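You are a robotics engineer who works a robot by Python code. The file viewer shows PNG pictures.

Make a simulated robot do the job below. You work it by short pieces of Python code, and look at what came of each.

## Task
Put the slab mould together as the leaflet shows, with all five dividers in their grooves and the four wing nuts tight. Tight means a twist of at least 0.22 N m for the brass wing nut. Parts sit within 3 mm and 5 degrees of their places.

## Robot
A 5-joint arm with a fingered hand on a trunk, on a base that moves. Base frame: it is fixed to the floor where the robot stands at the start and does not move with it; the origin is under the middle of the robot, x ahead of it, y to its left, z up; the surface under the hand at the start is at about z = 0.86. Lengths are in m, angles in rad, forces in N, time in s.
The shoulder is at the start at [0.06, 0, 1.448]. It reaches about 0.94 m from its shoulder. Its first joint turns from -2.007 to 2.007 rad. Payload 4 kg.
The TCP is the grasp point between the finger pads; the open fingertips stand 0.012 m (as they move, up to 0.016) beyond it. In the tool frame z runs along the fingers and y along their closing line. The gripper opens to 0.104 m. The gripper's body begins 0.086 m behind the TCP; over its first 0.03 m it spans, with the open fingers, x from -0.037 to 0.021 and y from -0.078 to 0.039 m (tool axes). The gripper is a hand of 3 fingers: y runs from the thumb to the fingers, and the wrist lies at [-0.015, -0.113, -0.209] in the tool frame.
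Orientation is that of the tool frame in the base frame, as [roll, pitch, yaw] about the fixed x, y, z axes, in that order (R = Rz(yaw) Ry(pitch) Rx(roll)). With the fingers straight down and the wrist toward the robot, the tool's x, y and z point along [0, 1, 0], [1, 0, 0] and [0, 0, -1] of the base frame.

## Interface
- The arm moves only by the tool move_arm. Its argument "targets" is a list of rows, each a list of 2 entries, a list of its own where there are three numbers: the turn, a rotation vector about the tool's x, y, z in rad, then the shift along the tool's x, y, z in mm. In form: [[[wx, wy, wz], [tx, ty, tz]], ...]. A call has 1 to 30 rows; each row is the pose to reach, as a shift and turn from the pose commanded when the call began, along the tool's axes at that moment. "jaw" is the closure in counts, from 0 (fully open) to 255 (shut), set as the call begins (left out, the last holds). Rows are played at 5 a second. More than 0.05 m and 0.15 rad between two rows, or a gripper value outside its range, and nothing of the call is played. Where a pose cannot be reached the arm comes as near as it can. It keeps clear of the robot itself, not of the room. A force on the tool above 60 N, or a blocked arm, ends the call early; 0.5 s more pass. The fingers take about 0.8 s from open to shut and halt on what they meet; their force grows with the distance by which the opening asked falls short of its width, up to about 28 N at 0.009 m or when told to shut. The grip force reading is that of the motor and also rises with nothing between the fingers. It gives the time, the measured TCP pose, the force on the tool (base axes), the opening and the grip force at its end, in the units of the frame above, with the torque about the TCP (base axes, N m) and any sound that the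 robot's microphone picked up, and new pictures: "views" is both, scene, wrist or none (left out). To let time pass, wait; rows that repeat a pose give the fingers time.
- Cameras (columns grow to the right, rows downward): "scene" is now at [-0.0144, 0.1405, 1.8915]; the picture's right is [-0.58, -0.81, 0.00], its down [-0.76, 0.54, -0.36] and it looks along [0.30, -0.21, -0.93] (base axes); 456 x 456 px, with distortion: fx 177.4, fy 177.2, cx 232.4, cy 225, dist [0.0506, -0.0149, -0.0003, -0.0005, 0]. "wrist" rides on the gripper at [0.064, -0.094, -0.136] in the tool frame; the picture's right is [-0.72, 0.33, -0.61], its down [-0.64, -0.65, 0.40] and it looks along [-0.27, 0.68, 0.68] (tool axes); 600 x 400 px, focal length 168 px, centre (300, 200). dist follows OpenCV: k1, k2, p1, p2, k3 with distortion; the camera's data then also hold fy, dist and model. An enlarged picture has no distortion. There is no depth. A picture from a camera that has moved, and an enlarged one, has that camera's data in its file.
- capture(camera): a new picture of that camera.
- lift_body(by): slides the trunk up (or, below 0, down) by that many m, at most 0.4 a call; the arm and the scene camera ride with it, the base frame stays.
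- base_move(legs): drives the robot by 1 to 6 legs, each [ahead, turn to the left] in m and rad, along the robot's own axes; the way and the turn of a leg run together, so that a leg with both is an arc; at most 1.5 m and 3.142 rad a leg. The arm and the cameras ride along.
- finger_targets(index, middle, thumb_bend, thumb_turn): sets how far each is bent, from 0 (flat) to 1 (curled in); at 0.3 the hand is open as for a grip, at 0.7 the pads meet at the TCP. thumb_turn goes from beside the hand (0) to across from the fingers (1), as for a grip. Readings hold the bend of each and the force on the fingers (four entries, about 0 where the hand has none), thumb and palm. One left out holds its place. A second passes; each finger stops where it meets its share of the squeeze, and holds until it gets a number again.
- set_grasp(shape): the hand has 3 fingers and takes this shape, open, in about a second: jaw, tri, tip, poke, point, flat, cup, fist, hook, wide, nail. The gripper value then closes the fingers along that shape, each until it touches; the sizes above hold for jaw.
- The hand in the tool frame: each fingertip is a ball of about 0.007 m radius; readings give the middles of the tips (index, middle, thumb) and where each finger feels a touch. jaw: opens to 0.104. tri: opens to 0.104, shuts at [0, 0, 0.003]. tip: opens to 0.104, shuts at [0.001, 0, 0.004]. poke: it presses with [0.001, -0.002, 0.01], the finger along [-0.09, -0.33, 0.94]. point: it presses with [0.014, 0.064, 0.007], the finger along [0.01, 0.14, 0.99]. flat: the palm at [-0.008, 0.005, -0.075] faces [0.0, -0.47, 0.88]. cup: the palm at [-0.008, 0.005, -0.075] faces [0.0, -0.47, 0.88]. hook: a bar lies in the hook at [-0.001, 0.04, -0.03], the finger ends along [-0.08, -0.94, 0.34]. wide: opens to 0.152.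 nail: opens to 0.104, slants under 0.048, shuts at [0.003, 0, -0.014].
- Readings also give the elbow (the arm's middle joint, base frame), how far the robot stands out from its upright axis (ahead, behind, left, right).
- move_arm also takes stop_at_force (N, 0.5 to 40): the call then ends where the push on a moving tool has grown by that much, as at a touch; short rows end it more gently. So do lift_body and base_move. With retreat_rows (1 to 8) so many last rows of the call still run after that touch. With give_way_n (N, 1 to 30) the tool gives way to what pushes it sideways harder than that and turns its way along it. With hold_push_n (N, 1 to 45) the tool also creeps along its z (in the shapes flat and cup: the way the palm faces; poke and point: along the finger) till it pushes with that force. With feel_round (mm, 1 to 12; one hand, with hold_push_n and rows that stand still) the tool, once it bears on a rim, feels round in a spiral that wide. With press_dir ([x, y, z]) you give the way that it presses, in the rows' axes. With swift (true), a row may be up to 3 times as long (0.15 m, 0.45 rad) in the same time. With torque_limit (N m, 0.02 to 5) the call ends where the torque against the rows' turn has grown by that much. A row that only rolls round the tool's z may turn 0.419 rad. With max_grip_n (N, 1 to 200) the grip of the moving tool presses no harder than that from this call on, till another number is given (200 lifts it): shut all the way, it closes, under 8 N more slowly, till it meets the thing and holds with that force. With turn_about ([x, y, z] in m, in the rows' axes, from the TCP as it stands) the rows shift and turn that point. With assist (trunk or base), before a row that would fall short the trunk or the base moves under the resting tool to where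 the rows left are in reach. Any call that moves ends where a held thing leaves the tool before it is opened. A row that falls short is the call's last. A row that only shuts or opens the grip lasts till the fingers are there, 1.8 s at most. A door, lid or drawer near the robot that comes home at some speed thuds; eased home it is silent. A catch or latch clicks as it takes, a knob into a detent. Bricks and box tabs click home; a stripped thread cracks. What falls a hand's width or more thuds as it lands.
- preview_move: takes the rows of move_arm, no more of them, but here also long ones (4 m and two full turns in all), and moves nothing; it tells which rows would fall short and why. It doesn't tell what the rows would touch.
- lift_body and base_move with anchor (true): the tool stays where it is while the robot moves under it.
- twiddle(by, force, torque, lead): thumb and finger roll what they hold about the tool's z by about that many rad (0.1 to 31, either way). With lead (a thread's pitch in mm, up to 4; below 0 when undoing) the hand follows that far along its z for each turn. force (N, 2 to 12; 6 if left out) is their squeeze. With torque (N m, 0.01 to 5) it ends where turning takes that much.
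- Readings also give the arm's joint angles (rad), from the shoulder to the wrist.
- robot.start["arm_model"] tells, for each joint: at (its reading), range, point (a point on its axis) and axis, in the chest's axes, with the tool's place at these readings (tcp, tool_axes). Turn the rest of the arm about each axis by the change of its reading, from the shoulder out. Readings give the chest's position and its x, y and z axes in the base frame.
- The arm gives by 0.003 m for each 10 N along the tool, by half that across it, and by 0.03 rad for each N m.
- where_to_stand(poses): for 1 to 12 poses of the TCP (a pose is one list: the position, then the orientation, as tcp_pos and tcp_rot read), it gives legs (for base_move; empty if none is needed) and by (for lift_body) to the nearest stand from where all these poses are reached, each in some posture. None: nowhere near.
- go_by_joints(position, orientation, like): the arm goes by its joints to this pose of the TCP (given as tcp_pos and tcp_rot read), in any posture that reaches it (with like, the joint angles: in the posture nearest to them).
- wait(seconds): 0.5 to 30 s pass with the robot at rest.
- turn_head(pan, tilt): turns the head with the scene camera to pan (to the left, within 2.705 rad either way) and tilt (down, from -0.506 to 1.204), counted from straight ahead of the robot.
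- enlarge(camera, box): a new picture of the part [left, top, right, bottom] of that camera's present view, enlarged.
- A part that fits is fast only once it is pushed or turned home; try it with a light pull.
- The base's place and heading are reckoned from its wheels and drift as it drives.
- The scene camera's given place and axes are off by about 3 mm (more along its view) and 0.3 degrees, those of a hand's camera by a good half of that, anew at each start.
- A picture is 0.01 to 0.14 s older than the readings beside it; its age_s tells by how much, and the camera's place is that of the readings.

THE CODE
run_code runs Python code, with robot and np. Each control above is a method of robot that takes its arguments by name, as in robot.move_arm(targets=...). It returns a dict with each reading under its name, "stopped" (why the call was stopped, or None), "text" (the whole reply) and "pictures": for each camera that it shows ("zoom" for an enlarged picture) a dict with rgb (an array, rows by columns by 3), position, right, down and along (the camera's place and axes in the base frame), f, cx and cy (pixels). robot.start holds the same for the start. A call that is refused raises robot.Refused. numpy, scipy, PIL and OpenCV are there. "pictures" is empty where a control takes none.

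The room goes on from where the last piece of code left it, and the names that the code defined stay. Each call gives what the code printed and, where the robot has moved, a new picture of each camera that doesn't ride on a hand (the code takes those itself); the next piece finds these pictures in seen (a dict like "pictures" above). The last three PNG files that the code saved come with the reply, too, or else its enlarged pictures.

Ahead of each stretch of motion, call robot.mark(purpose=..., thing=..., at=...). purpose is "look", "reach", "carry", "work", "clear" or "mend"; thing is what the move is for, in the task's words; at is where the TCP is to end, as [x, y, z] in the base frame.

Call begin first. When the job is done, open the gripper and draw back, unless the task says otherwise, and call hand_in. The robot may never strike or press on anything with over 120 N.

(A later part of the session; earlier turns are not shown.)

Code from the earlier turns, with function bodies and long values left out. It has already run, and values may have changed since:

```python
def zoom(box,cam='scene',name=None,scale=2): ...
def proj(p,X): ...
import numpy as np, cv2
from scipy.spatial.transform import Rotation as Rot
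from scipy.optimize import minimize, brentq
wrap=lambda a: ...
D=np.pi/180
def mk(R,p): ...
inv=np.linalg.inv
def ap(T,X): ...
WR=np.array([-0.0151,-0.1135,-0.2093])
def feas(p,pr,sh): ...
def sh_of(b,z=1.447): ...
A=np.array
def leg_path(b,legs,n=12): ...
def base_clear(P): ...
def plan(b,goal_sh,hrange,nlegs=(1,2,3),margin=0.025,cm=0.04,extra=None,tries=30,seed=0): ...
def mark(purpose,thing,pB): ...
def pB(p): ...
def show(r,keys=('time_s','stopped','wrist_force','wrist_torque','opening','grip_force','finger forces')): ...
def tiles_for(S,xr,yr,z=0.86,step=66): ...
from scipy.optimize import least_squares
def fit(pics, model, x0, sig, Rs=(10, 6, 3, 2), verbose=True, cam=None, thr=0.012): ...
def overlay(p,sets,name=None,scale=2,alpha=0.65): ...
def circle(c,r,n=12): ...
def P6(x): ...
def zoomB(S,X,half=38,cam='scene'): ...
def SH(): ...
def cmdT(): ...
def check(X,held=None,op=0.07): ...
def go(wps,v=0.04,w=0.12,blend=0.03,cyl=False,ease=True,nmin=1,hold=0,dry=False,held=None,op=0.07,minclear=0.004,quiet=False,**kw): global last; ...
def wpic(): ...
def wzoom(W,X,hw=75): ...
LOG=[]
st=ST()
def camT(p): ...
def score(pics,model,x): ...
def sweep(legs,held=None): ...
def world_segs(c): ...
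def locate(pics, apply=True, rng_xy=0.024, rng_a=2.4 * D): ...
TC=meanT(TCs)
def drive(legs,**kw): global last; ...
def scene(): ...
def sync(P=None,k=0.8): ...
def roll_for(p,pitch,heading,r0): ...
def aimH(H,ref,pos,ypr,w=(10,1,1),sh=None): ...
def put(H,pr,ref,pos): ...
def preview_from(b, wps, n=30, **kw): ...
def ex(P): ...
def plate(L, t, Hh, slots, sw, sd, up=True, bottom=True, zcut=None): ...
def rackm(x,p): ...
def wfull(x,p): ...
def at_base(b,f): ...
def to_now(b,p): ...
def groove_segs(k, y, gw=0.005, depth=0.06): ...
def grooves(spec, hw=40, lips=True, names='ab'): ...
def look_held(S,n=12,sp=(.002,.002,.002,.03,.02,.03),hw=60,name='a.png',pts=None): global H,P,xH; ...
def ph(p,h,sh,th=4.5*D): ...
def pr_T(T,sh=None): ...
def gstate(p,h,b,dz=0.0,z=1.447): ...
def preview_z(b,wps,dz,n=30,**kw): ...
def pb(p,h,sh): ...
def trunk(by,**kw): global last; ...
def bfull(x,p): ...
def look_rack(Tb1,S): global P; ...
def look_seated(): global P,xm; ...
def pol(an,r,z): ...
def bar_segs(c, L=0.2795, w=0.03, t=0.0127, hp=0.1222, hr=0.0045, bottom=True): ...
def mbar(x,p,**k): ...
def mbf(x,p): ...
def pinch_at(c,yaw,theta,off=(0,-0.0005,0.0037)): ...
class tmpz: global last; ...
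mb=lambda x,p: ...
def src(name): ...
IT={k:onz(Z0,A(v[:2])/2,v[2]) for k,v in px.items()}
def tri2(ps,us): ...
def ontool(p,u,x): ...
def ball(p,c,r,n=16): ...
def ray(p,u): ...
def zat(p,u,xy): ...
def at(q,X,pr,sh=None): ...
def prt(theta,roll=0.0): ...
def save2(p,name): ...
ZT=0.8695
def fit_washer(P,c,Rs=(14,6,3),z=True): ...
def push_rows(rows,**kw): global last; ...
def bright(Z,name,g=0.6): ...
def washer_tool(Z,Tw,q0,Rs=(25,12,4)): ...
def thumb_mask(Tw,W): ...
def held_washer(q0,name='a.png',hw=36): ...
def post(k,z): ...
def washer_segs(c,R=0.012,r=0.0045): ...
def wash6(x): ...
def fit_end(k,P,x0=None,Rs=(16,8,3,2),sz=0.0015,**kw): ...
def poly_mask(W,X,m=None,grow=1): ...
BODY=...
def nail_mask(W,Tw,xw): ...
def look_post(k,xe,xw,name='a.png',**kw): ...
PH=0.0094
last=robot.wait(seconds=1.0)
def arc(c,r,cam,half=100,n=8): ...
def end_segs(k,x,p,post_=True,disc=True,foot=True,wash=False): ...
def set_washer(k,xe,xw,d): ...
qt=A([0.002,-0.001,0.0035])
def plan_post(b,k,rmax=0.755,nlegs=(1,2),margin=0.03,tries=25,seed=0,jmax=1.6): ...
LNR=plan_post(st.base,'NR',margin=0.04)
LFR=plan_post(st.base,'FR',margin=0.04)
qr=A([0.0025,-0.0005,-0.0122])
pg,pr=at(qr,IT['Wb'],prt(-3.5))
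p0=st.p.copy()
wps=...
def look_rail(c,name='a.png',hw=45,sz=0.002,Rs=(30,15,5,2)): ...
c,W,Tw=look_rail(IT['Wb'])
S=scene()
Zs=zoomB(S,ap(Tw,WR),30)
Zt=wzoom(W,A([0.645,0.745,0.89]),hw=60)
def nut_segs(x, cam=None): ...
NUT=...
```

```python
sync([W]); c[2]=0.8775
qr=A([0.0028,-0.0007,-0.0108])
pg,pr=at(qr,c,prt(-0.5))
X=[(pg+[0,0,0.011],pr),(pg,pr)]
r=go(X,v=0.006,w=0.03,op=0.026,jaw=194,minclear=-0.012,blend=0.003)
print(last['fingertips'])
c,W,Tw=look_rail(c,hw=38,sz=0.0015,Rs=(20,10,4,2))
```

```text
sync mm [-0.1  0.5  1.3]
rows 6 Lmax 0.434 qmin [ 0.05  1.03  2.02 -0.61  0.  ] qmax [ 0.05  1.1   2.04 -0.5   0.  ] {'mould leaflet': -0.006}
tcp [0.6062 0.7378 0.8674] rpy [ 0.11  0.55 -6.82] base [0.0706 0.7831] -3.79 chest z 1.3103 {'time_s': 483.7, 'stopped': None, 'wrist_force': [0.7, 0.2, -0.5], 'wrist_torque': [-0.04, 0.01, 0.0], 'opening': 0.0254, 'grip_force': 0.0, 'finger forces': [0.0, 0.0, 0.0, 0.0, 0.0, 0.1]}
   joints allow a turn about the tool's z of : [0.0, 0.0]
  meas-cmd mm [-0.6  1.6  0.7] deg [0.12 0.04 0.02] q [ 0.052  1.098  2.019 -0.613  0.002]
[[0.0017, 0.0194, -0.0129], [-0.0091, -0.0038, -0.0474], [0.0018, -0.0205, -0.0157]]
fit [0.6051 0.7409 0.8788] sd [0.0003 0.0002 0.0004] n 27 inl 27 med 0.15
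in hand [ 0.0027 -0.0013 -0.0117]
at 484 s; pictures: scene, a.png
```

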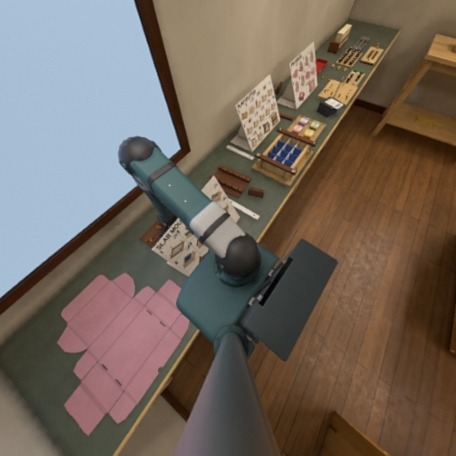

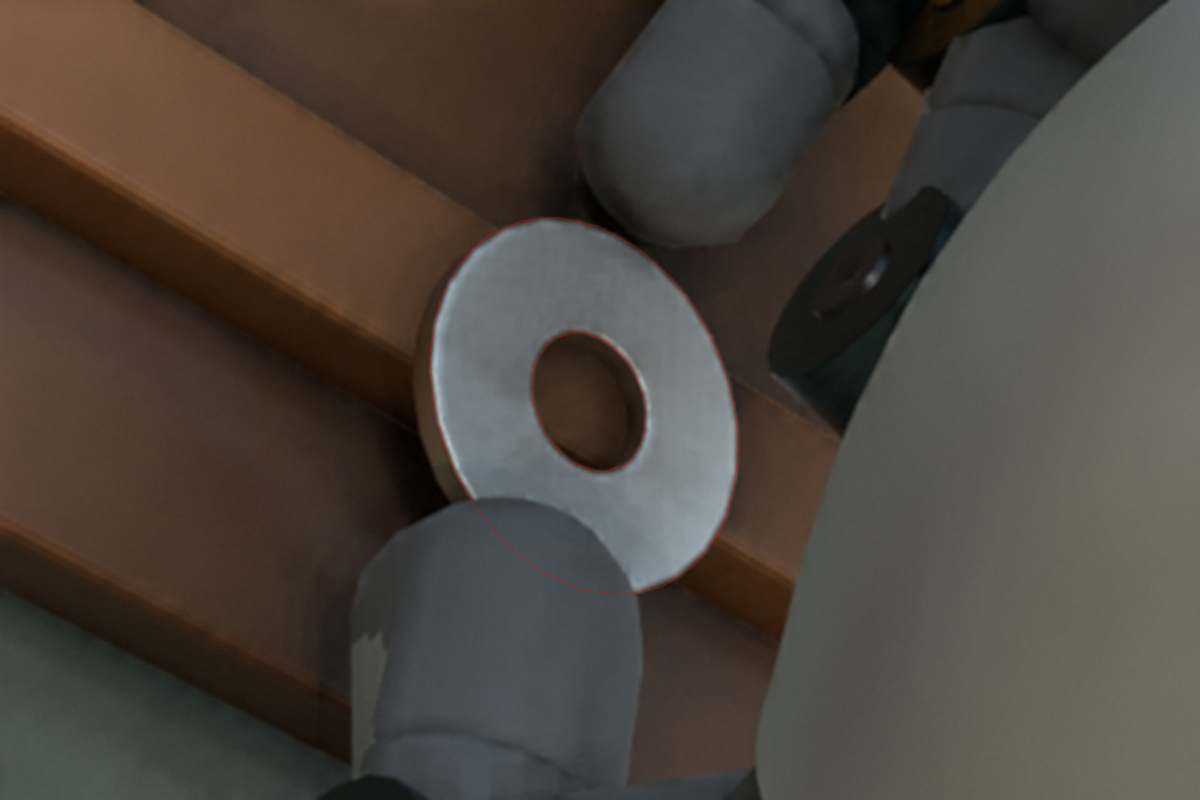

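```python
r=go([(st.p,None)],jaw=255,max_grip_n=6,quiet=True); show(r)
mark('carry','washer',post('FR',0.09))
r=go([(st.p+[0.002,0,0.01],None),(st.p+[0.012,0,0.035],None)],v=0.01,op=0.026,minclear=-0.012,blend=0.005)
xw,W,Tw=held_washer(A([0.0027,-0.0013,-0.0115,0,0]))
sh=SH(); hd=st.base[2]/D
def out_path(pr,r_end=0.46): return [(A([st.p[0]+0.012,st.p[1]-0.02,0.95]),pr),(pol(-22,0.54,1.0),pr),(pol(-40,0.57,1.03),pr),(pol(-62,0.53,1.04),pr),(pol(hd-88,r_end,1.04),pr)]
wps=out_path(st.pr)
go(wps,v=0.045,cyl=True,dry=True,op=0.02)
p0=st.p.copy(); st.p=wps[-1][0]; sweep(LFR); sweep(LNR); st.p=p0
```

```text
tcp [0.607  0.7377 0.8677] rpy [ 0.11  0.55 -6.82] base [0.0704 0.7831] -3.78 chest z 1.3103 {'time_s': 484.9, 'stopped': None, 'wrist_force': [0.5, -0.2, 2.8], 'wrist_torque': [0.02, -0.01, -0.01], 'opening': 0.0165, 'grip_force': 5.1, 'finger forces': [6.1, 0.0, 0.1, 0.0, 6.3, 0.0]}
   mean force : [0.31, -0.29, 0.36]
   touch : [[0.0018, 0.0101, -0.0103], None, [0.0017, -0.012, -0.0097]]
   joints allow a turn about the tool's z of : [0.0, 0.0]
rows 6 Lmax 0.432 qmin [ 0.05  1.    2.02 -0.61 -0.  ] qmax [ 0.05  1.09  2.04 -0.54  0.  ] {'mould leaflet': -0.004, 'wall': 0.096}
tcp [0.6174 0.7371 0.9014] rpy [ 0.11  0.55 -6.82] base [0.0706 0.783 ] -3.79 chest z 1.3103 {'time_s': 486.4, 'stopped': None, 'wrist_force': [-0.2, 0.4, 0.2], 'wrist_torque': [0.01, 0.01, -0.01], 'opening': 0.0151, 'grip_force': 6.0, 'finger forces': [8.4, 0.0, 0.0, 0.0, 7.0, 0.0]}
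   touch : [[0.0025, 0.0098, -0.0092], None, [0.0018, -0.0123, -0.0081]]
   joints allow a turn about the tool's z of : [0.0, 0.0]
  meas-cmd mm [-1.3  0.9 -0.3] deg [ 0.12  0.04 -0.15] q [ 0.051  1.002  2.044 -0.541  0.003]
fit [ 0.0036 -0.003  -0.0115 -0.0304 -0.0992] sd [0.0003 0.0004 0.0005 0.0183 0.0164] n 20 inl 14 med 0.44
rows 21 Lmax 0.460 qmin [ 0.06  0.55  1.92 -0.51 -0.  ] qmax [ 1.57  0.96  2.3  -0.15  0.  ] {'mould leaflet': 0.015, 'wall': 0.081, 'frame': 0.075}
every row is in reach
fingertips at the last pose, as now bent (base frame): [[0.168, 0.255, 1.052], [0.172, 0.275, 1.098], [0.19, 0.277, 1.054]]
sweep {'mould leaflet': 0.045, 'splitter leaflet': 0.322, 'mailer leaflet': 0.634, 'wall': 0.402, 'frame': 0.396} hand ends [ 0.187 -0.061  1.04 ]
sweep {'mould leaflet': 0.009, 'splitter leaflet': 0.426, 'mailer leaflet': 0.779, 'wall': 0.359, 'frame': 0.353} hand ends [0.021 0.022 1.04 ]
at 486 s; pictures: scene, a.png
```

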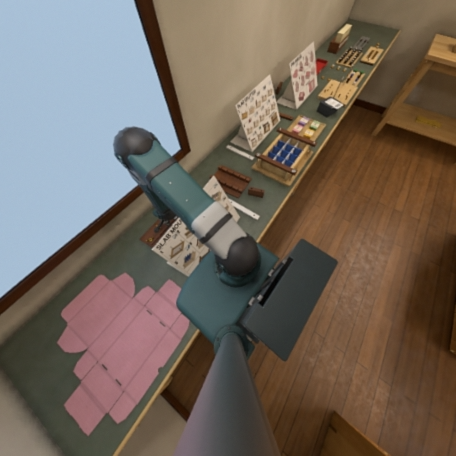

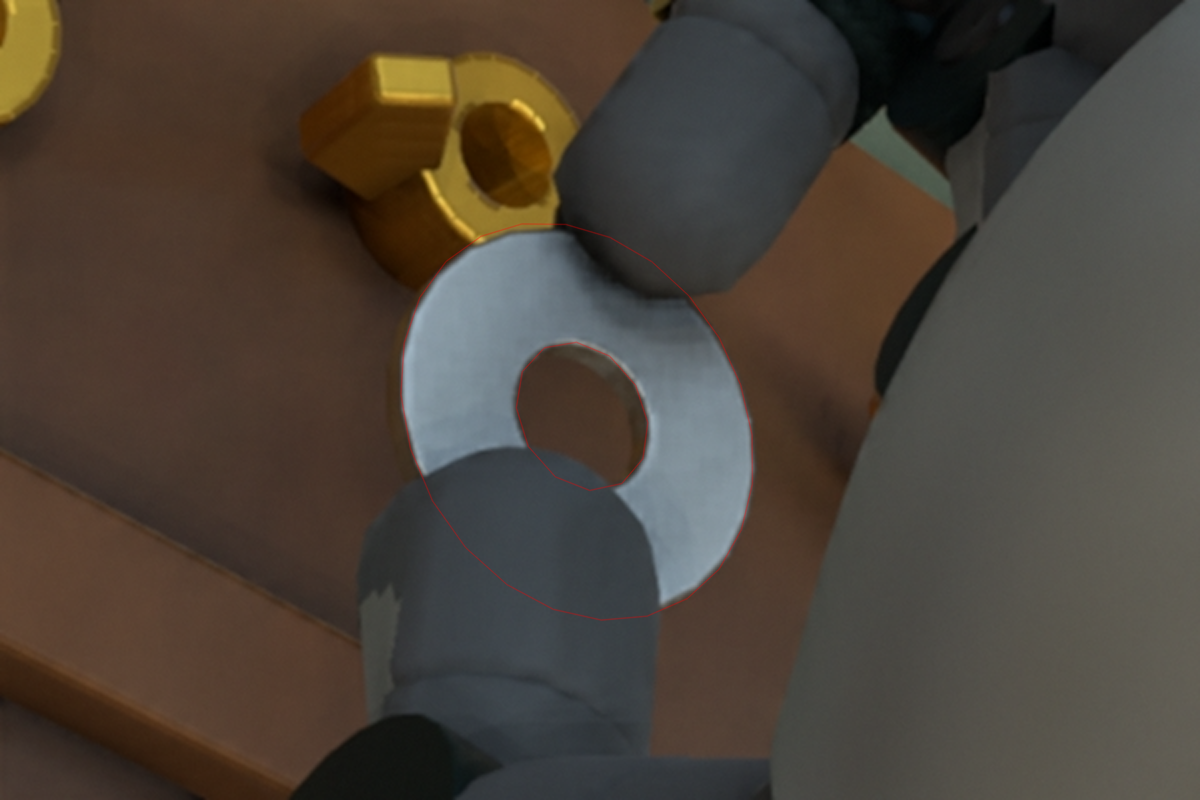

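```python
r=go(wps,v=0.045,cyl=True,op=0.02)
B2=st.base.copy()
r=drive(LFR)
S=scene(); tl=tiles_for(S,(0.17,0.68),(-0.5,0.55)); print(len(tl))
locate(tl,rng_xy=0.03,rng_a=3*D); print(st.base[:2].round(4),st.base[2]/D, SH())
overlay(S,[world_segs(S['position'])],'a.png',alpha=0.5)
xw,W,Tw=held_washer(xw,'b.png')
```

```text
rows 21 Lmax 0.460 qmin [ 0.06  0.55  1.92 -0.51 -0.  ] qmax [ 1.57  0.96  2.3  -0.15  0.  ] {'mould leaflet': 0.015, 'wall': 0.081, 'frame': 0.075}
tcp [0.1175 0.3197 1.0401] rpy [  0.11   0.38 -93.56] base [0.0705 0.7829] -3.78 chest z 1.3103 {'time_s': 491.1, 'stopped': None, 'wrist_force': [0.2, -0.2, -1.1], 'wrist_torque': [-0.02, -0.03, 0.04], 'opening': 0.0148, 'grip_force': 6.1, 'finger forces': [11.4, 0.0, 0.0, 0.0, 5.6, 0.0]}
   touch : [[0.0024, 0.0107, -0.0076], None, [0.0001, -0.0121, -0.0082]]
   joints allow a turn about the tool's z of : [0.0, 0.0]
  meas-cmd mm [0.6 1.6 0.1] deg [-0.13 -0.11  0.1 ] q [ 1.566  0.555  2.297 -0.347  0.003]
  odometry minus plan mm [3.5 8.4] deg 0.06
tcp [ 0.1882 -0.0599  1.0392] rpy [  0.06   0.44 -24.87] base [-0.2612  0.0658] 64.87 chest z 1.3099 {'time_s': 498.4, 'stopped': None, 'wrist_force': [-0.3, 0.1, -0.1], 'opening': 0.0153, 'grip_force': 5.7}
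   touch : [[0.0015, 0.0117, -0.0087], None, [0.0022, -0.0108, -0.0083]]
   cut short : leg 1
6
fit [ 0.0062 -0.0019  0.0162] sd [0.0002 0.0003 0.0004] n 284 inl 234 med 0.48
  seen offset mm [ 6.2 -1.9] deg 0.93
[-0.2673  0.0678] 63.93846254210638 [-0.2409  0.1217  1.3099]
fit [ 0.0037 -0.0026 -0.0115 -0.0491 -0.1491] sd [0.0002 0.0005 0.0005 0.0265 0.0163] n 16 inl 11 med 0.35
at 498 s; pictures: scene, a.png, b.png
```

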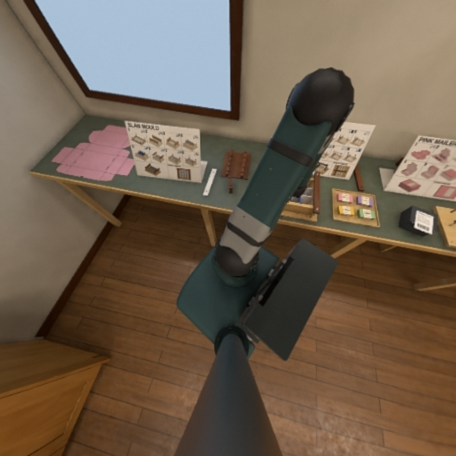

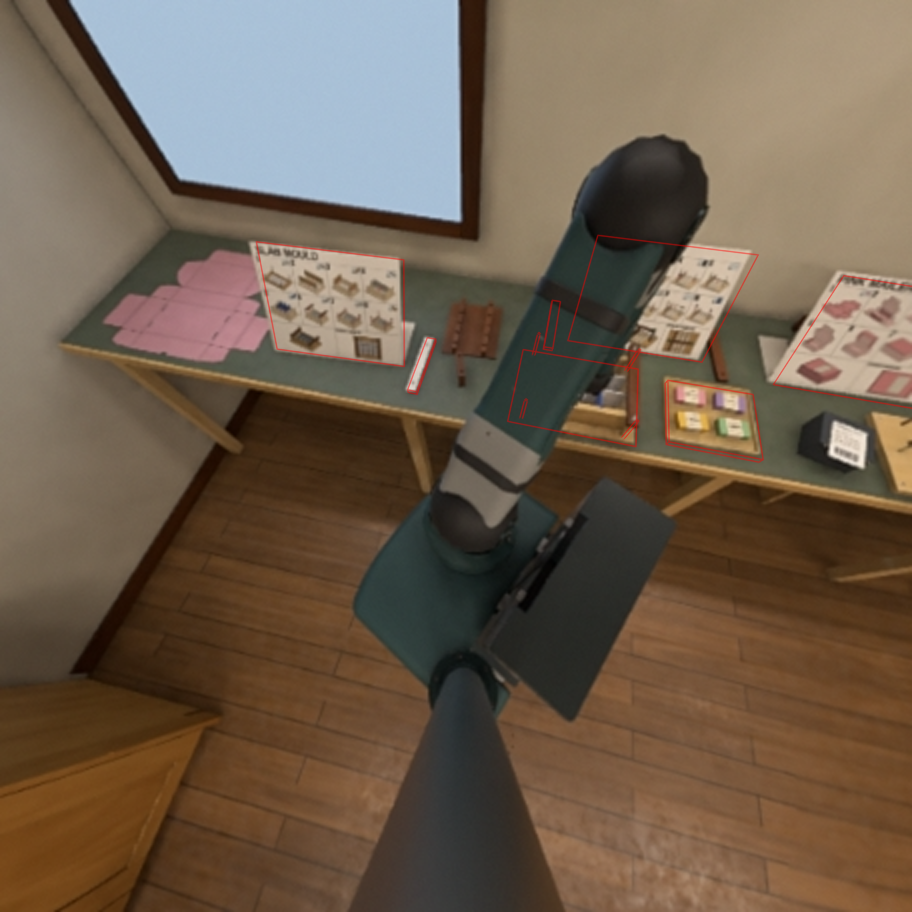

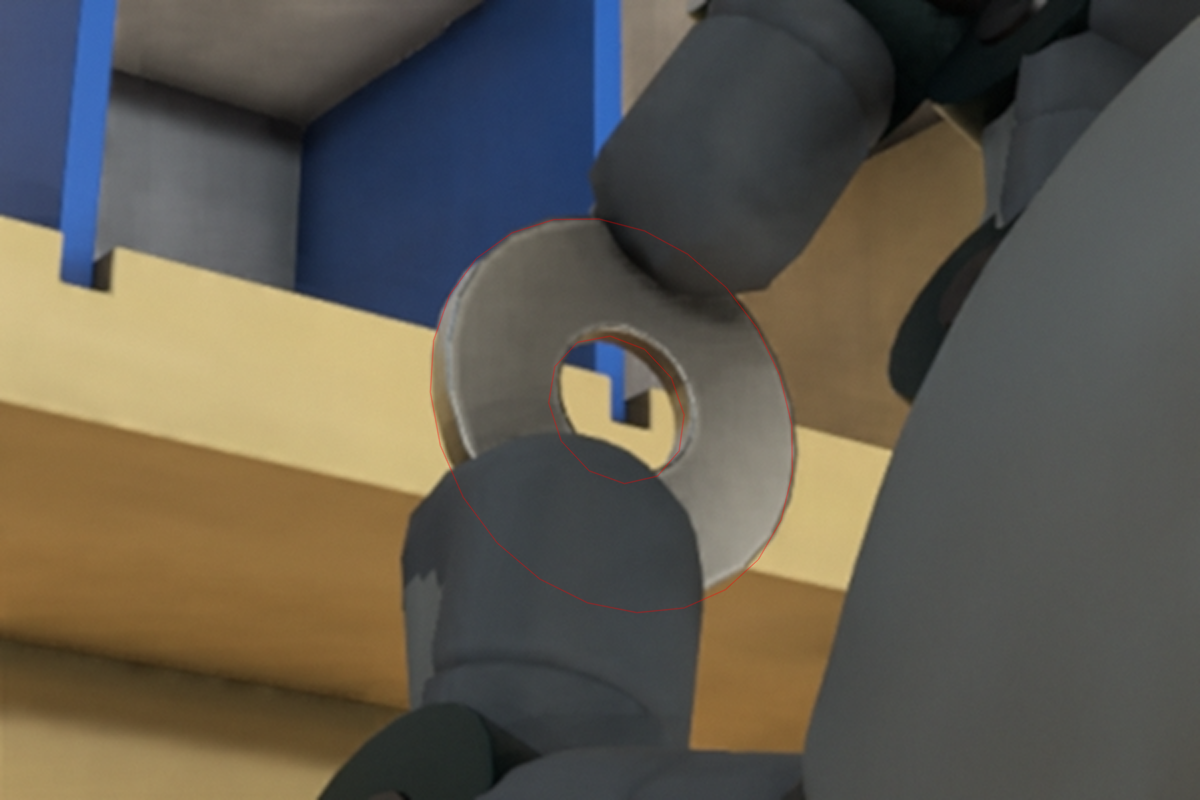

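```python
CAMT=TC[:3,3]
def wash6(x):
    T=mk(Rot.from_euler('xy',x[3:5]).as_matrix(),x[:3]); c=ap(inv(T),CAMT); b=A([0,0,0.0018])
    return ap(T,np.vstack([washer_segs(np.zeros(3)),arc(b,0.012,c,70,8),arc(b,0.0045,-c,60,4)]))
def held_washer(q0,name='a.png',hw=36,sz=0.001,n=6):
    W=wpic(); Tw=camT(W)@inv(TC); Z=wzoom(W,ap(Tw,q0[:3]),hw=hw); Z['mask']=thumb_mask(Tw,W); m=lambda x,p:ap(Tw,wash6(x))
    rng=np.random.default_rng(0); c=[]
    for i in range(n):
        x=fit([Z],m,q0+(i>0)*rng.normal(size=5)*[.0006,.0006,.0,.04,.04],[.002,.002,sz,.06,.06],(8,3,2),verbose=False); c.append((score([Z],m,x),x))
    x=max(c,key=lambda t:t[0])[1]; print('held',x.round(4),[int(t[0]) for t in c])
    if name: overlay(Z,[ap(Tw,wash6(x))],name,alpha=0.35)
    return x,W,Tw
xw,W,Tw=held_washer(A([0.003,-0.0012,-0.0098,0,0]),'b.png')
pa,pra=at(xw[:3],post('FR',0.0948+0.015),prt(0.5))
r=go([(pa+[-0.015,0.008,0.03],pra),(pa,pra)],v=0.04,op=0.02)
xe,xw,d=look_post('FR',A([*post('FR',0.0948),0,0,0,PH]),xw,Rs=(30,16,8,3,2))
```

```text
held [ 0.0026 -0.0005 -0.0097 -0.0398 -0.1147] [11, 16, 16, 11, 14, 10]
rows 10 Lmax 0.657 qmin [ 1.57  0.58  0.9  -0.32 -0.  ] qmax [1.61 1.3  2.25 0.29 0.  ] {}
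tcp [ 0.4381 -0.2215  0.9773] rpy [ -0.06  -0.21 -27.87] base [-0.2674  0.0677] 63.92 chest z 1.3099 {'time_s': 500.9, 'stopped': None, 'wrist_force': [0.1, 0.1, -0.7], 'wrist_torque': [-0.01, 0.01, -0.02], 'opening': 0.0154, 'grip_force': 4.6, 'finger forces': [12.9, 0.0, 0.0, 0.1, 4.8, 0.0]}
   touch : [[0.0022, 0.0109, -0.009], None, [0.0011, -0.0111, -0.0088]]
   joints allow a turn about the tool's z of : [0.0, 0.0]
  meas-cmd mm [ 0.6  1.3 -0.8] deg [0.09 0.29 0.19] q [ 1.604  1.302  0.895  0.293 -0.002]
held [ 0.0026 -0.0001 -0.0098  0.0004 -0.1456] [16, 17, 17, 17, 16, 16]
fit [ 0.4416 -0.2211  0.9727 -0.0019 -0.     -0.0004  0.0094] sd [0.0002 0.0002 0.0006 0.0007 0.0001 0.0001 0.0005] n 138 inl 132 med 0.12
post - washer mm [  2.1  -1.6 -14.4]
at 501 s; pictures: scene, b.png, a.png
```

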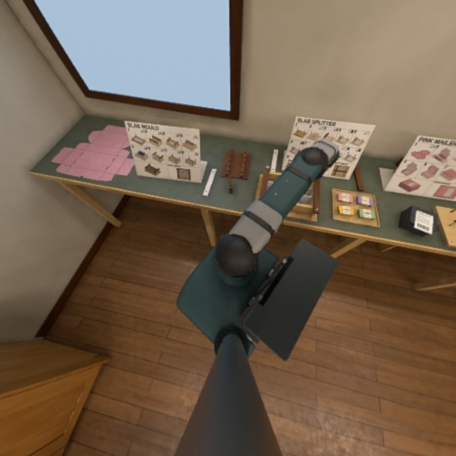

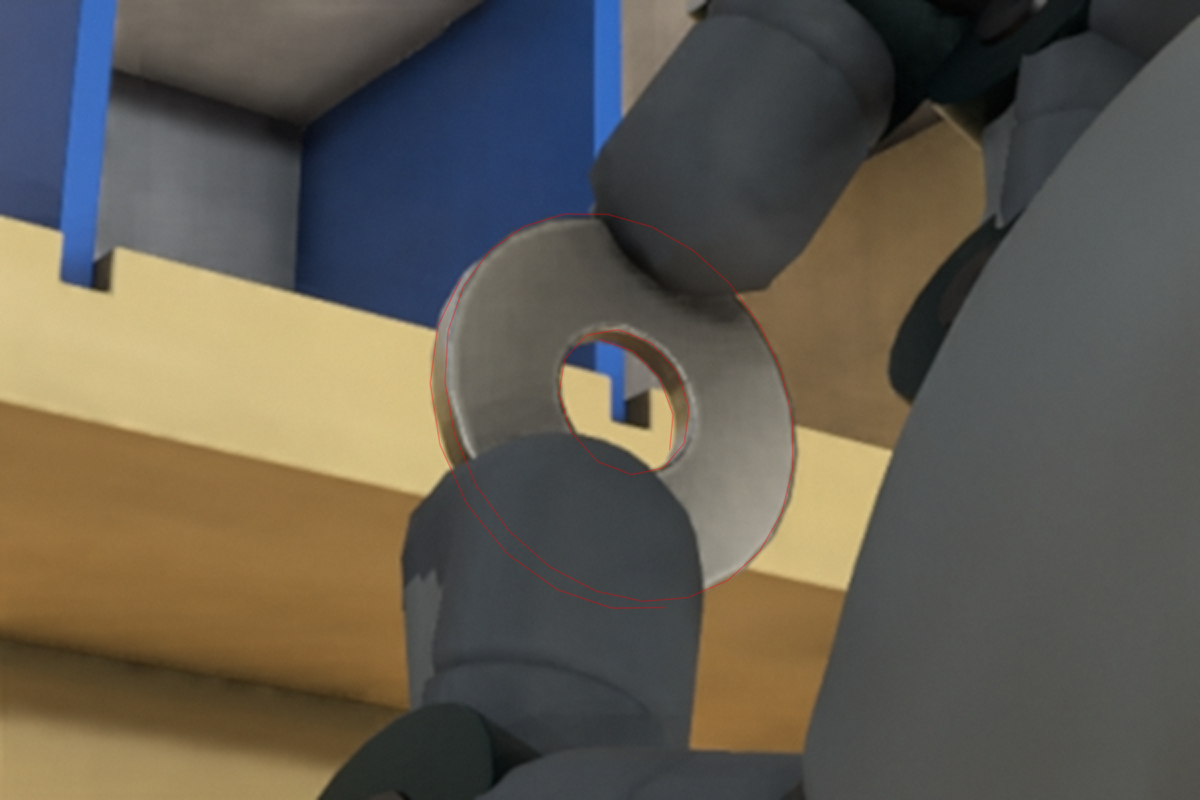

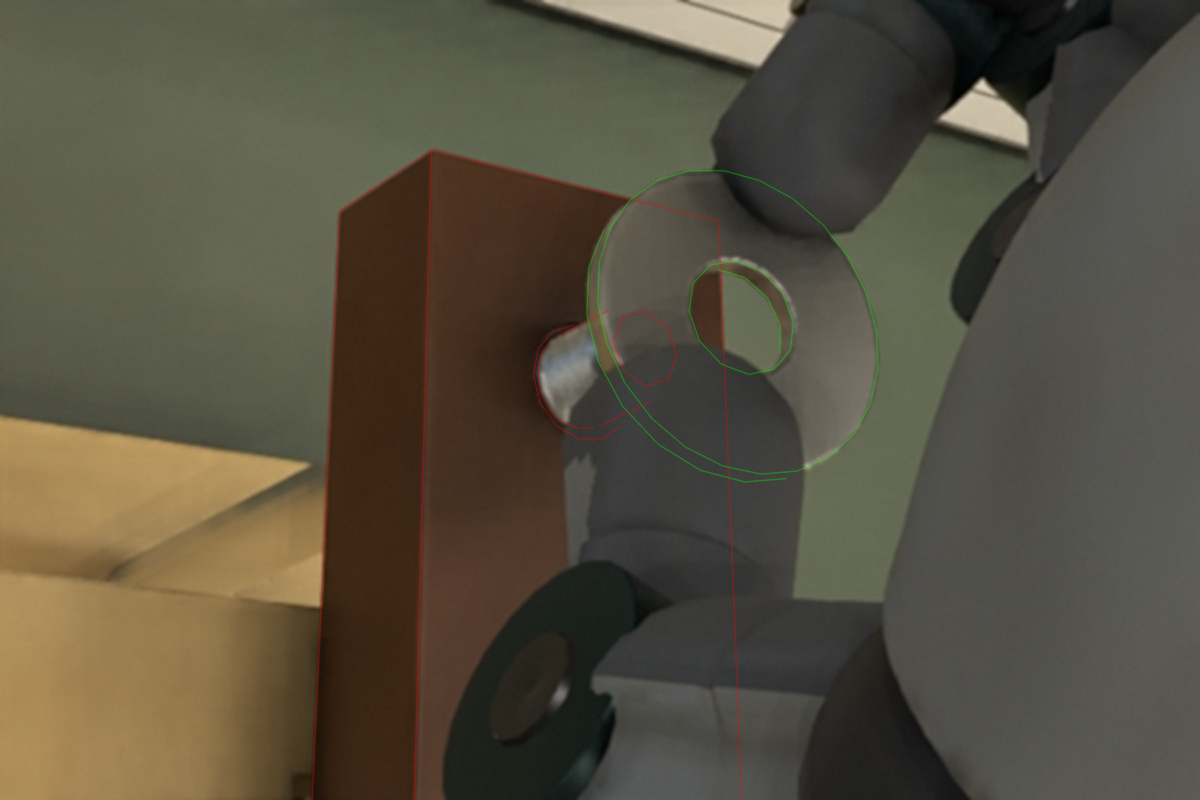

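```python
def level_pr(xw,X):
    n=Rot.from_euler('xy',xw[3:5]).as_matrix()[:,2]
    def rr(pr): p,_=at(xw[:3],X,pr); return (feas(p,pr,SH())[:3,:3]@n)[:2]
    return least_squares(rr,st.pr).x
Tw=cmdT(); X=ap(Tw,xw[:3])+[d[0],d[1],-0.002]
xl=xw.copy(); xl[3]=-0.01; xl[4]=-0.125
pr=level_pr(xl,X); p,_=at(xw[:3],X,pr); print(pr)
r=go([(p,pr)],v=0.004,w=0.05,op=0.02)
xe,xw,d=look_post('FR',xe,xw,Rs=(16,8,3,2))
```

```text
[2.4955 0.2086]
rows 6 Lmax 0.658 qmin [1.61 1.3  0.89 0.29 0.02] qmax [1.61 1.31 0.9  0.29 0.21] {}
tcp [ 0.4395 -0.2217  0.974 ] rpy [  7.05   0.55 -37.77] base [-0.2671  0.0676] 63.92 chest z 1.3099 {'time_s': 502.5, 'stopped': None, 'wrist_force': [0.3, -0.3, -0.2], 'wrist_torque': [-0.03, 0.01, 0.01], 'opening': 0.0151, 'grip_force': 5.2, 'finger forces': [13.4, 0.0, 0.0, 0.0, 4.8, 0.0]}
   touch : [[0.0016, 0.0109, -0.0085], None, [0.0002, -0.0114, -0.0087]]
   joints allow a turn about the tool's z of : [0.0, 0.0]
  meas-cmd mm [-0.3  1.4 -1.9] deg [-0.11  0.05  0.27] q [1.613 1.311 0.892 0.291 0.202]
held [ 0.0027 -0.0005 -0.0102 -0.014  -0.1275] [20, 19, 19, 20, 20, 20]
fit [ 0.4412 -0.223   0.9735 -0.0039 -0.     -0.0004  0.0093] sd [0.0002 0.0002 0.0006 0.0007 0.0002 0.0001 0.0005] n 119 inl 116 med 0.10
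post - washer mm [  1.1   0.3 -12.9]
at 503 s; pictures: scene, a.png
```

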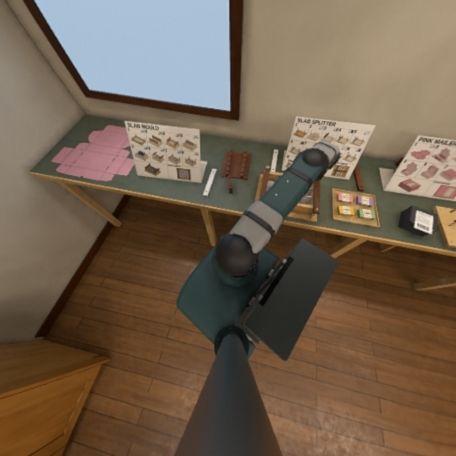

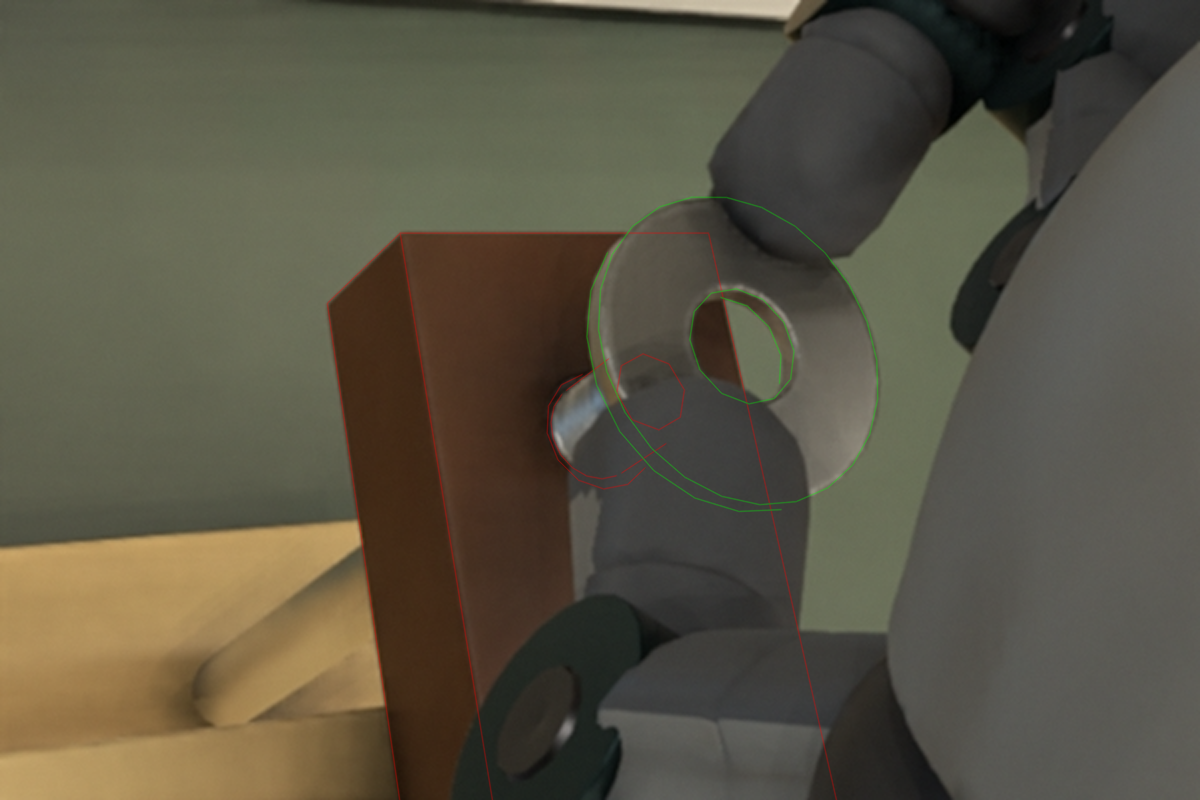

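```python
xe,xw=set_washer('FR',xe,xw,d)
```

```text
held [ 0.0028 -0.0008 -0.0105 -0.0056 -0.1212] [17, 16, 16, 17, 16, 16]
fit [ 0.4418 -0.2211  0.9733 -0.0012 -0.     -0.0004  0.0093] sd [0.0001 0.0001 0.0002 0.0007 0.     0.     0.    ] n 101 inl 101 med 0.17
post - washer mm [ 0.2 -0.6 -3.2]
rows 7 Lmax 0.664 qmin [1.61 1.34 0.84 0.29 0.21] qmax [1.61 1.37 0.86 0.29 0.21] {}
tcp [ 0.441  -0.2229  0.9558] rpy [  7.05   0.49 -37.6 ] base [-0.2674  0.0677] 63.92 chest z 1.3099 {'time_s': 506.0, 'stopped': "stopped in row 7: the force on the tool changed by as much as was asked; the commanded pose now lies on the row's line, as far along as the tool got", 'wrist_force': [-0.8, 0.1, 1.7], 'wrist_torque': [-0.02, 0.02, 0.04], 'opening': 0.0152, 'grip_force': 4.5, 'finger forces': [15.1, 0.0, 0.0, 0.0, 6.6, 0.0]}
   touch : [[0.0036, 0.0107, -0.009], None, [0.0019, -0.0118, -0.0099]]
   joints allow a turn about the tool's z of : [0.0, 0.0]
   stopped in row 7 : the force on the tool changed by as much as was asked; the commanded pose now lies on the row's line, as far along as the tool got
  meas-cmd mm [0. 0. 0.] deg [ 0.1  -0.05  0.04] q [1.611 1.365 0.843 0.288 0.202]
went down 0.010110975678061407 of 0.010717671642173347
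at 506 s; pictures: scene, a.png, b.png
```

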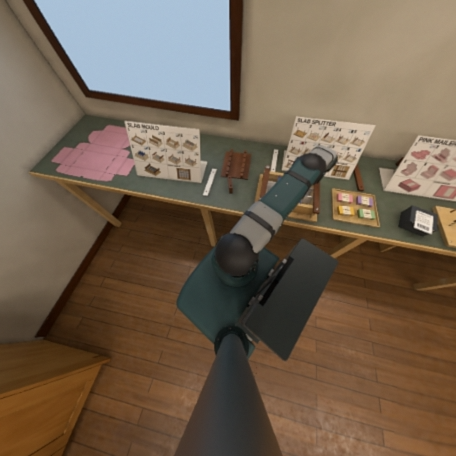

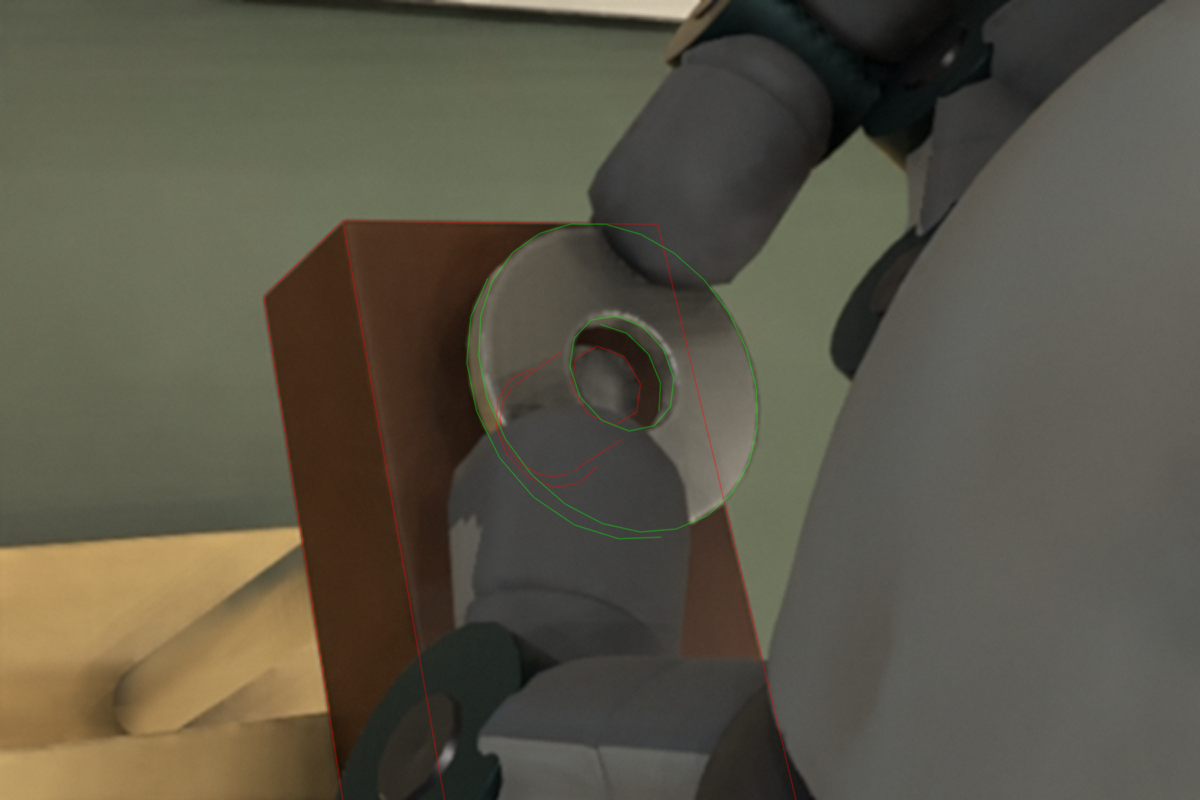

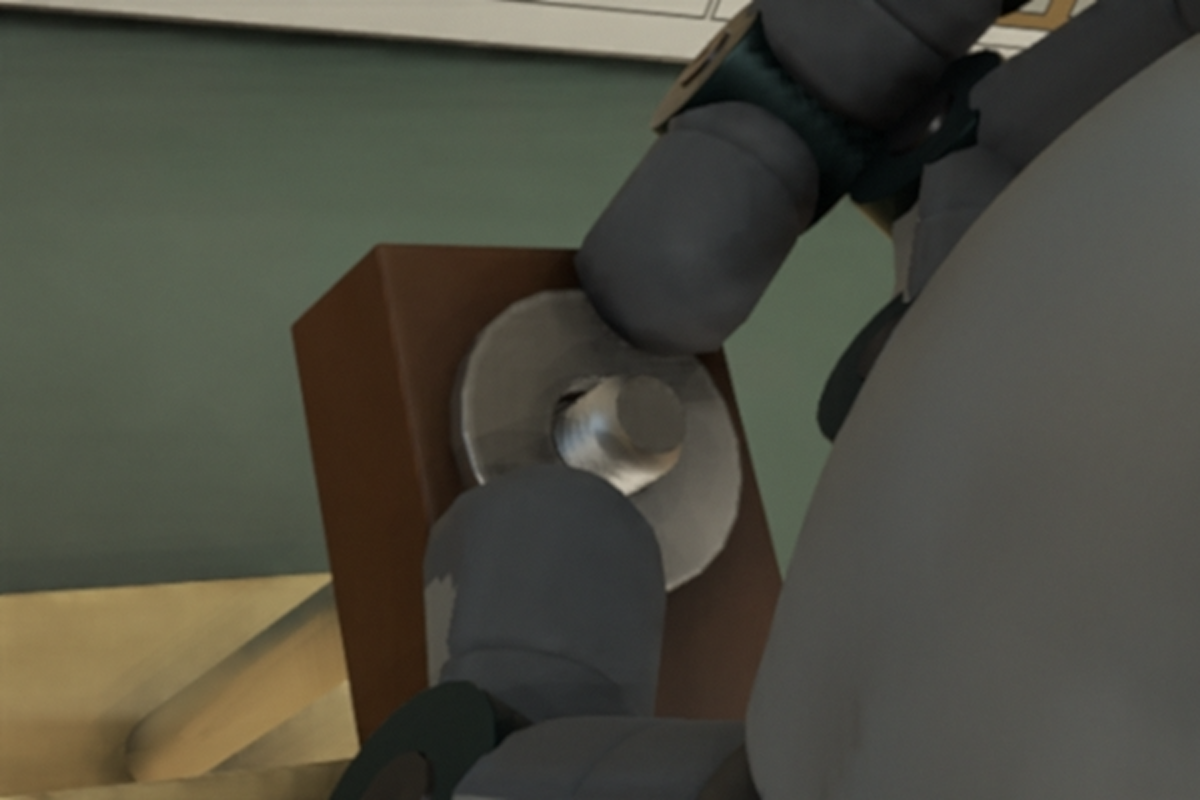

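```python
mark('clear','washer',st.p+[0,0,0.04])
r=go([(st.p+[0,0,0.0003],None)],jaw=185,quiet=True)
r=go([(st.p+[0,0,0.02],None)],v=0.015,op=0.03,quiet=True,ease=False); show(r)
W=wpic(); Zp=wzoom(W,xe[:3],hw=45); save2(Zp,'a.png')
sync([W])
LB=plan(st.base,[0.128,0.79],(-12*D,12*D),nlegs=(2,),margin=0.032,cm=0.04,tries=20)
sh=SH(); hd=st.base[2]/D
wps=[(st.p+[-0.02,0.01,0.04],prt(0)),(pol(hd-90,0.45,1.04),prt(0))]
go(wps,v=0.045,dry=True,op=0.03)
p0=st.p.copy(); st.p=wps[-1][0]; sweep(LB); st.p=p0
```

```text
tcp [ 0.4422 -0.2229  0.9627] rpy [  7.05   0.49 -37.6 ] base [-0.2674  0.0662] 63.92 chest z 1.3094 {'time_s': 508.2, 'stopped': 'stopped in row 2: the held thing left the tool; the commanded pose is now the measured one', 'wrist_force': [0.4, -0.4, 0.2], 'wrist_torque': [0.05, -0.04, 0.0], 'opening': 0.0283, 'grip_force': 0.0, 'finger forces': [0.0, 0.0, 0.0, 0.0, 0.0, 0.0]}
   joints allow a turn about the tool's z of : [0.0, 0.0]
   stopped in row 2 : the held thing left the tool; the commanded pose is now the measured one
  sync mm [ 0.3 -0.1 -0.4]
legs [[0.512, 0.457], [0.351, -1.553]] end [0.068 0.789] hd 1.2 clear 0.031 col 0.112 cost 6.8
rows 10 Lmax 0.657 qmin [ 1.6   0.54  0.9  -0.38 -0.  ] qmax [1.61 1.31 2.33 0.28 0.16] {}
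every row is in reach
fingertips at the last pose, as now bent (base frame): [[-0.035, -0.068, 1.054], [-0.054, -0.047, 1.087], [-0.05, -0.027, 1.055]]
sweep {'mould leaflet': 0.048, 'splitter leaflet': 0.335, 'mailer leaflet': 0.626, 'wall': 0.407, 'frame': 0.401} hand ends [0.137 0.34  1.04 ]
at 508 s; pictures: scene, a.png
```

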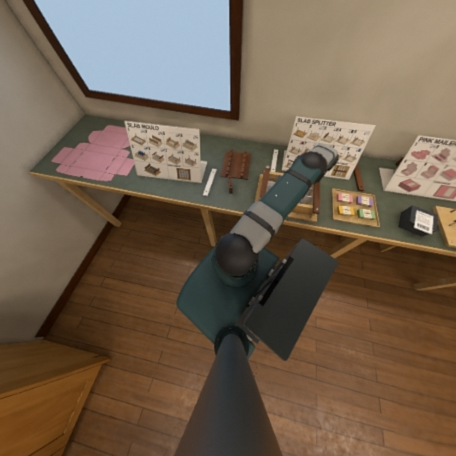

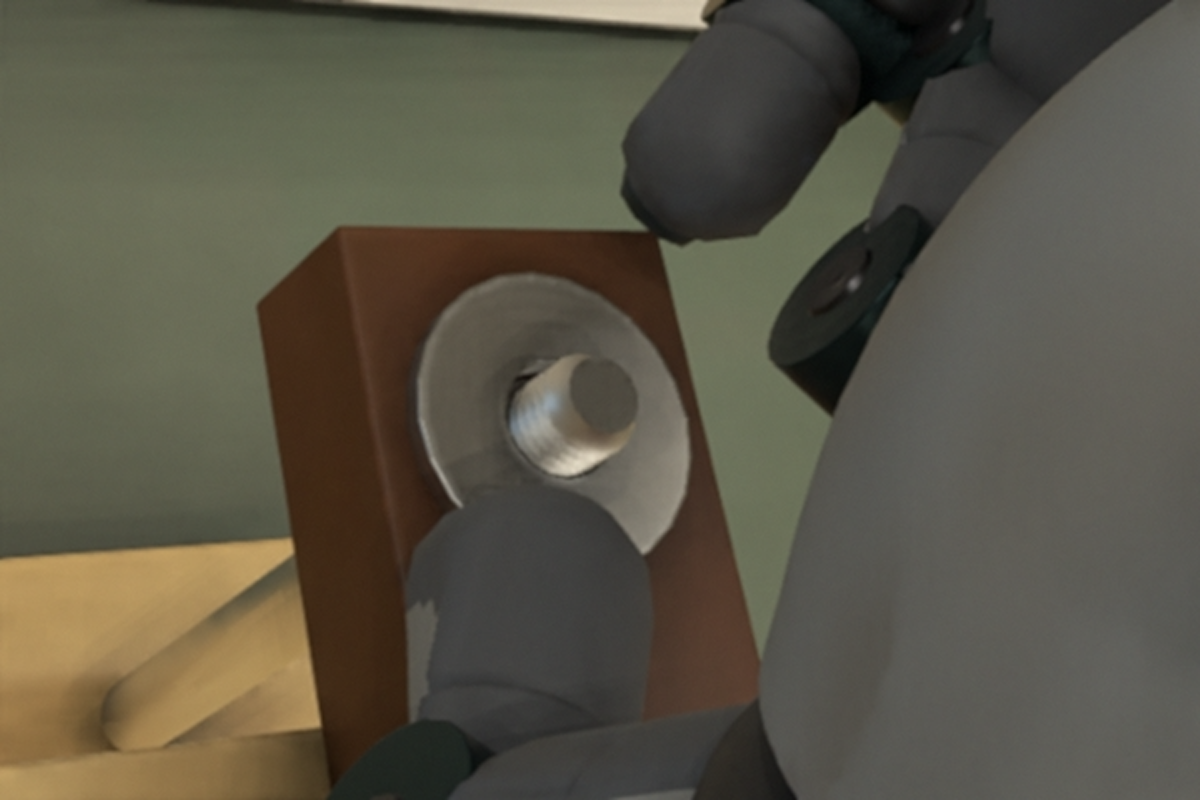

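```python
print(LOG[-2][:520])
Tw=camT(W)@inv(TC)
Zp=wzoom(W,xe[:3],hw=45); Zq=wzoom(W,xe[:3]+[-0.06,0,-0.015],hw=75); Zp['mask']=Zq['mask']=thumb_mask(Tw,W)|BODY
def ew(x,p): return np.vstack([end_segs('FR',x[:7],p,True,True,wash=True),circle(A([x[0]+x[7],x[1]+x[8],x[2]-x[6]+x[9]]),0.012,24)])
x=fit([Zp,Zq],ew,np.r_[xe,0,0,0.0018],[.005,.005,.001,.02,.0003,.0003,.0003,.0003,.0003,.002],(16,8,3,2)); print(xe)
overlay(Zp,[ew(x,Zp)],'a.png',alpha=0.35)
```

```text
time_s: 507.3
tcp_pos: [0.0609, -0.3448, 0.9561]
tcp_rot: [-3.133, -0.123, 0.169]
wrist_force: [0.6, 0.6, 1.8]
wrist_torque: [0.03, -0.03, 0.03]
opening: 0.0309
grip_force: 5.0
shape: nail
bend: [0.71, 0.93, 0.5, 1.0]
finger forces: [0.7, 0.0, 0.0, 0.0, 1.2, 0.1]
fingertips: [[0.0014, 0.0211, -0.0138], [-0.0088, -0.0039, -0.0479], [0.0027, -0.0239, -0.0152]]
touch: [[0.0007, 0.0207, -0.0063], -, [-0.0035, -0.0249, -0.0078]]
joint angles: [1.611, 1.365, 0.0, 0.841, 0.0, 0.29, 0.202]
elbow: [-0.0984, 0.0449, 1.3441]

fit [ 0.4426 -0.2211  0.9725 -0.0058 -0.     -0.0005  0.0093  0.0004  0.0001  0.0028] sd [0.0001 0.0002 0.0003 0.0006 0.0001 0.0002 0.0002 0.0002 0.0002 0.0004] n 134 inl 133 med 0.18
[ 0.4418 -0.2211  0.9733 -0.0012 -0.     -0.0004  0.0093]
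at 508 s; pictures: a.png
```

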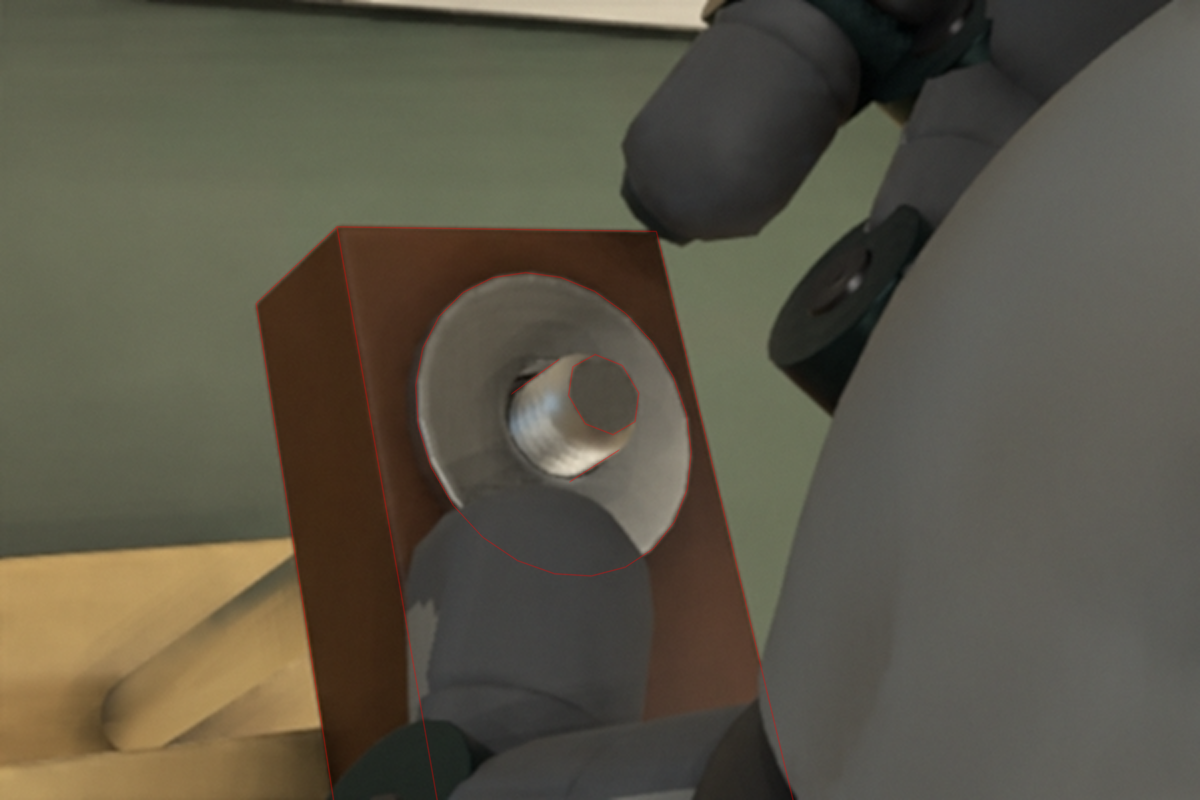

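```python
mark('reach','washer',IT['Wa'])
wps=[(st.p+[0,0,0.025],None),(st.p+[-0.03,0.015,0.06],prt(0)),(pol(hd-90,0.45,1.04),prt(0))]
r=go(wps,v=0.045,op=0.03)
r=drive(LB)
def loc(yr,rng_xy=0.03,rng_a=3*D,name='a.png'):
    S=scene(); tl=tiles_for(S,(0.17,0.68),yr); locate(tl,rng_xy=rng_xy,rng_a=rng_a); print(st.base[:2].round(4),round(st.base[2]/D,2), SH(),'clear',base_clear(A([st.base]))[0].round(3))
    if name: overlay(S,[world_segs(S['position'])],name,alpha=0.5)
    return S
S=loc((-0.3,0.9),name=None)
u=proj(S,A([0.63,0.755,0.87])); Z=pB(zoom([int(u[0])-30,int(u[1])-30,int(u[0])+30,int(u[1])+30]))
overlay(Z,[washer_segs(IT['Wa']),np.vstack([nut_segs(NUT[k],Z['position']) for k in NUT])],'a.png',alpha=0.5)
```

```text
rows 11 Lmax 0.659 qmin [ 1.6   0.54  0.89 -0.38 -0.  ] qmax [1.61 1.31 2.33 0.3  0.19] {}
tcp [ 0.1615 -0.0755  1.0397] rpy [  0.06  -0.21 -28.04] base [-0.2678  0.0676] 63.92 chest z 1.3096 {'time_s': 510.9, 'stopped': None, 'wrist_force': [-0.5, 0.6, 0.2], 'wrist_torque': [-0.02, 0.0, -0.01], 'opening': 0.0288, 'grip_force': 0.1, 'finger forces': [0.0, 0.0, 0.0, 0.0, 0.0, 0.0]}
   joints allow a turn about the tool's z of : [0.0, 0.0]
  meas-cmd mm [-1.8  0.5 -0.3] deg [-0.05 -0.21 -0.05] q [ 1.604  0.541  2.34  -0.389  0.002]
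  odometry minus plan mm [-2.6  8.8] deg -0.55
tcp [0.1374 0.3435 1.0387] rpy [ -0.06  -0.09 -90.8 ] base [0.068  0.7888] 1.16 chest z 1.3099 {'time_s': 517.5, 'stopped': None, 'wrist_force': [-0.2, -0.8, 0.2], 'opening': 0.0288, 'grip_force': 0.1}
   cut short : leg 2
fit [ 0.0006 -0.0075 -0.0117] sd [0.0001 0.0002 0.0003] n 232 inl 151 med 0.52
  seen offset mm [ 0.6 -7.5] deg -0.67
[0.0674 0.7963] 1.83 [0.1273 0.7982 1.3099] clear [0.039]
at 518 s; pictures: scene, a.png
```

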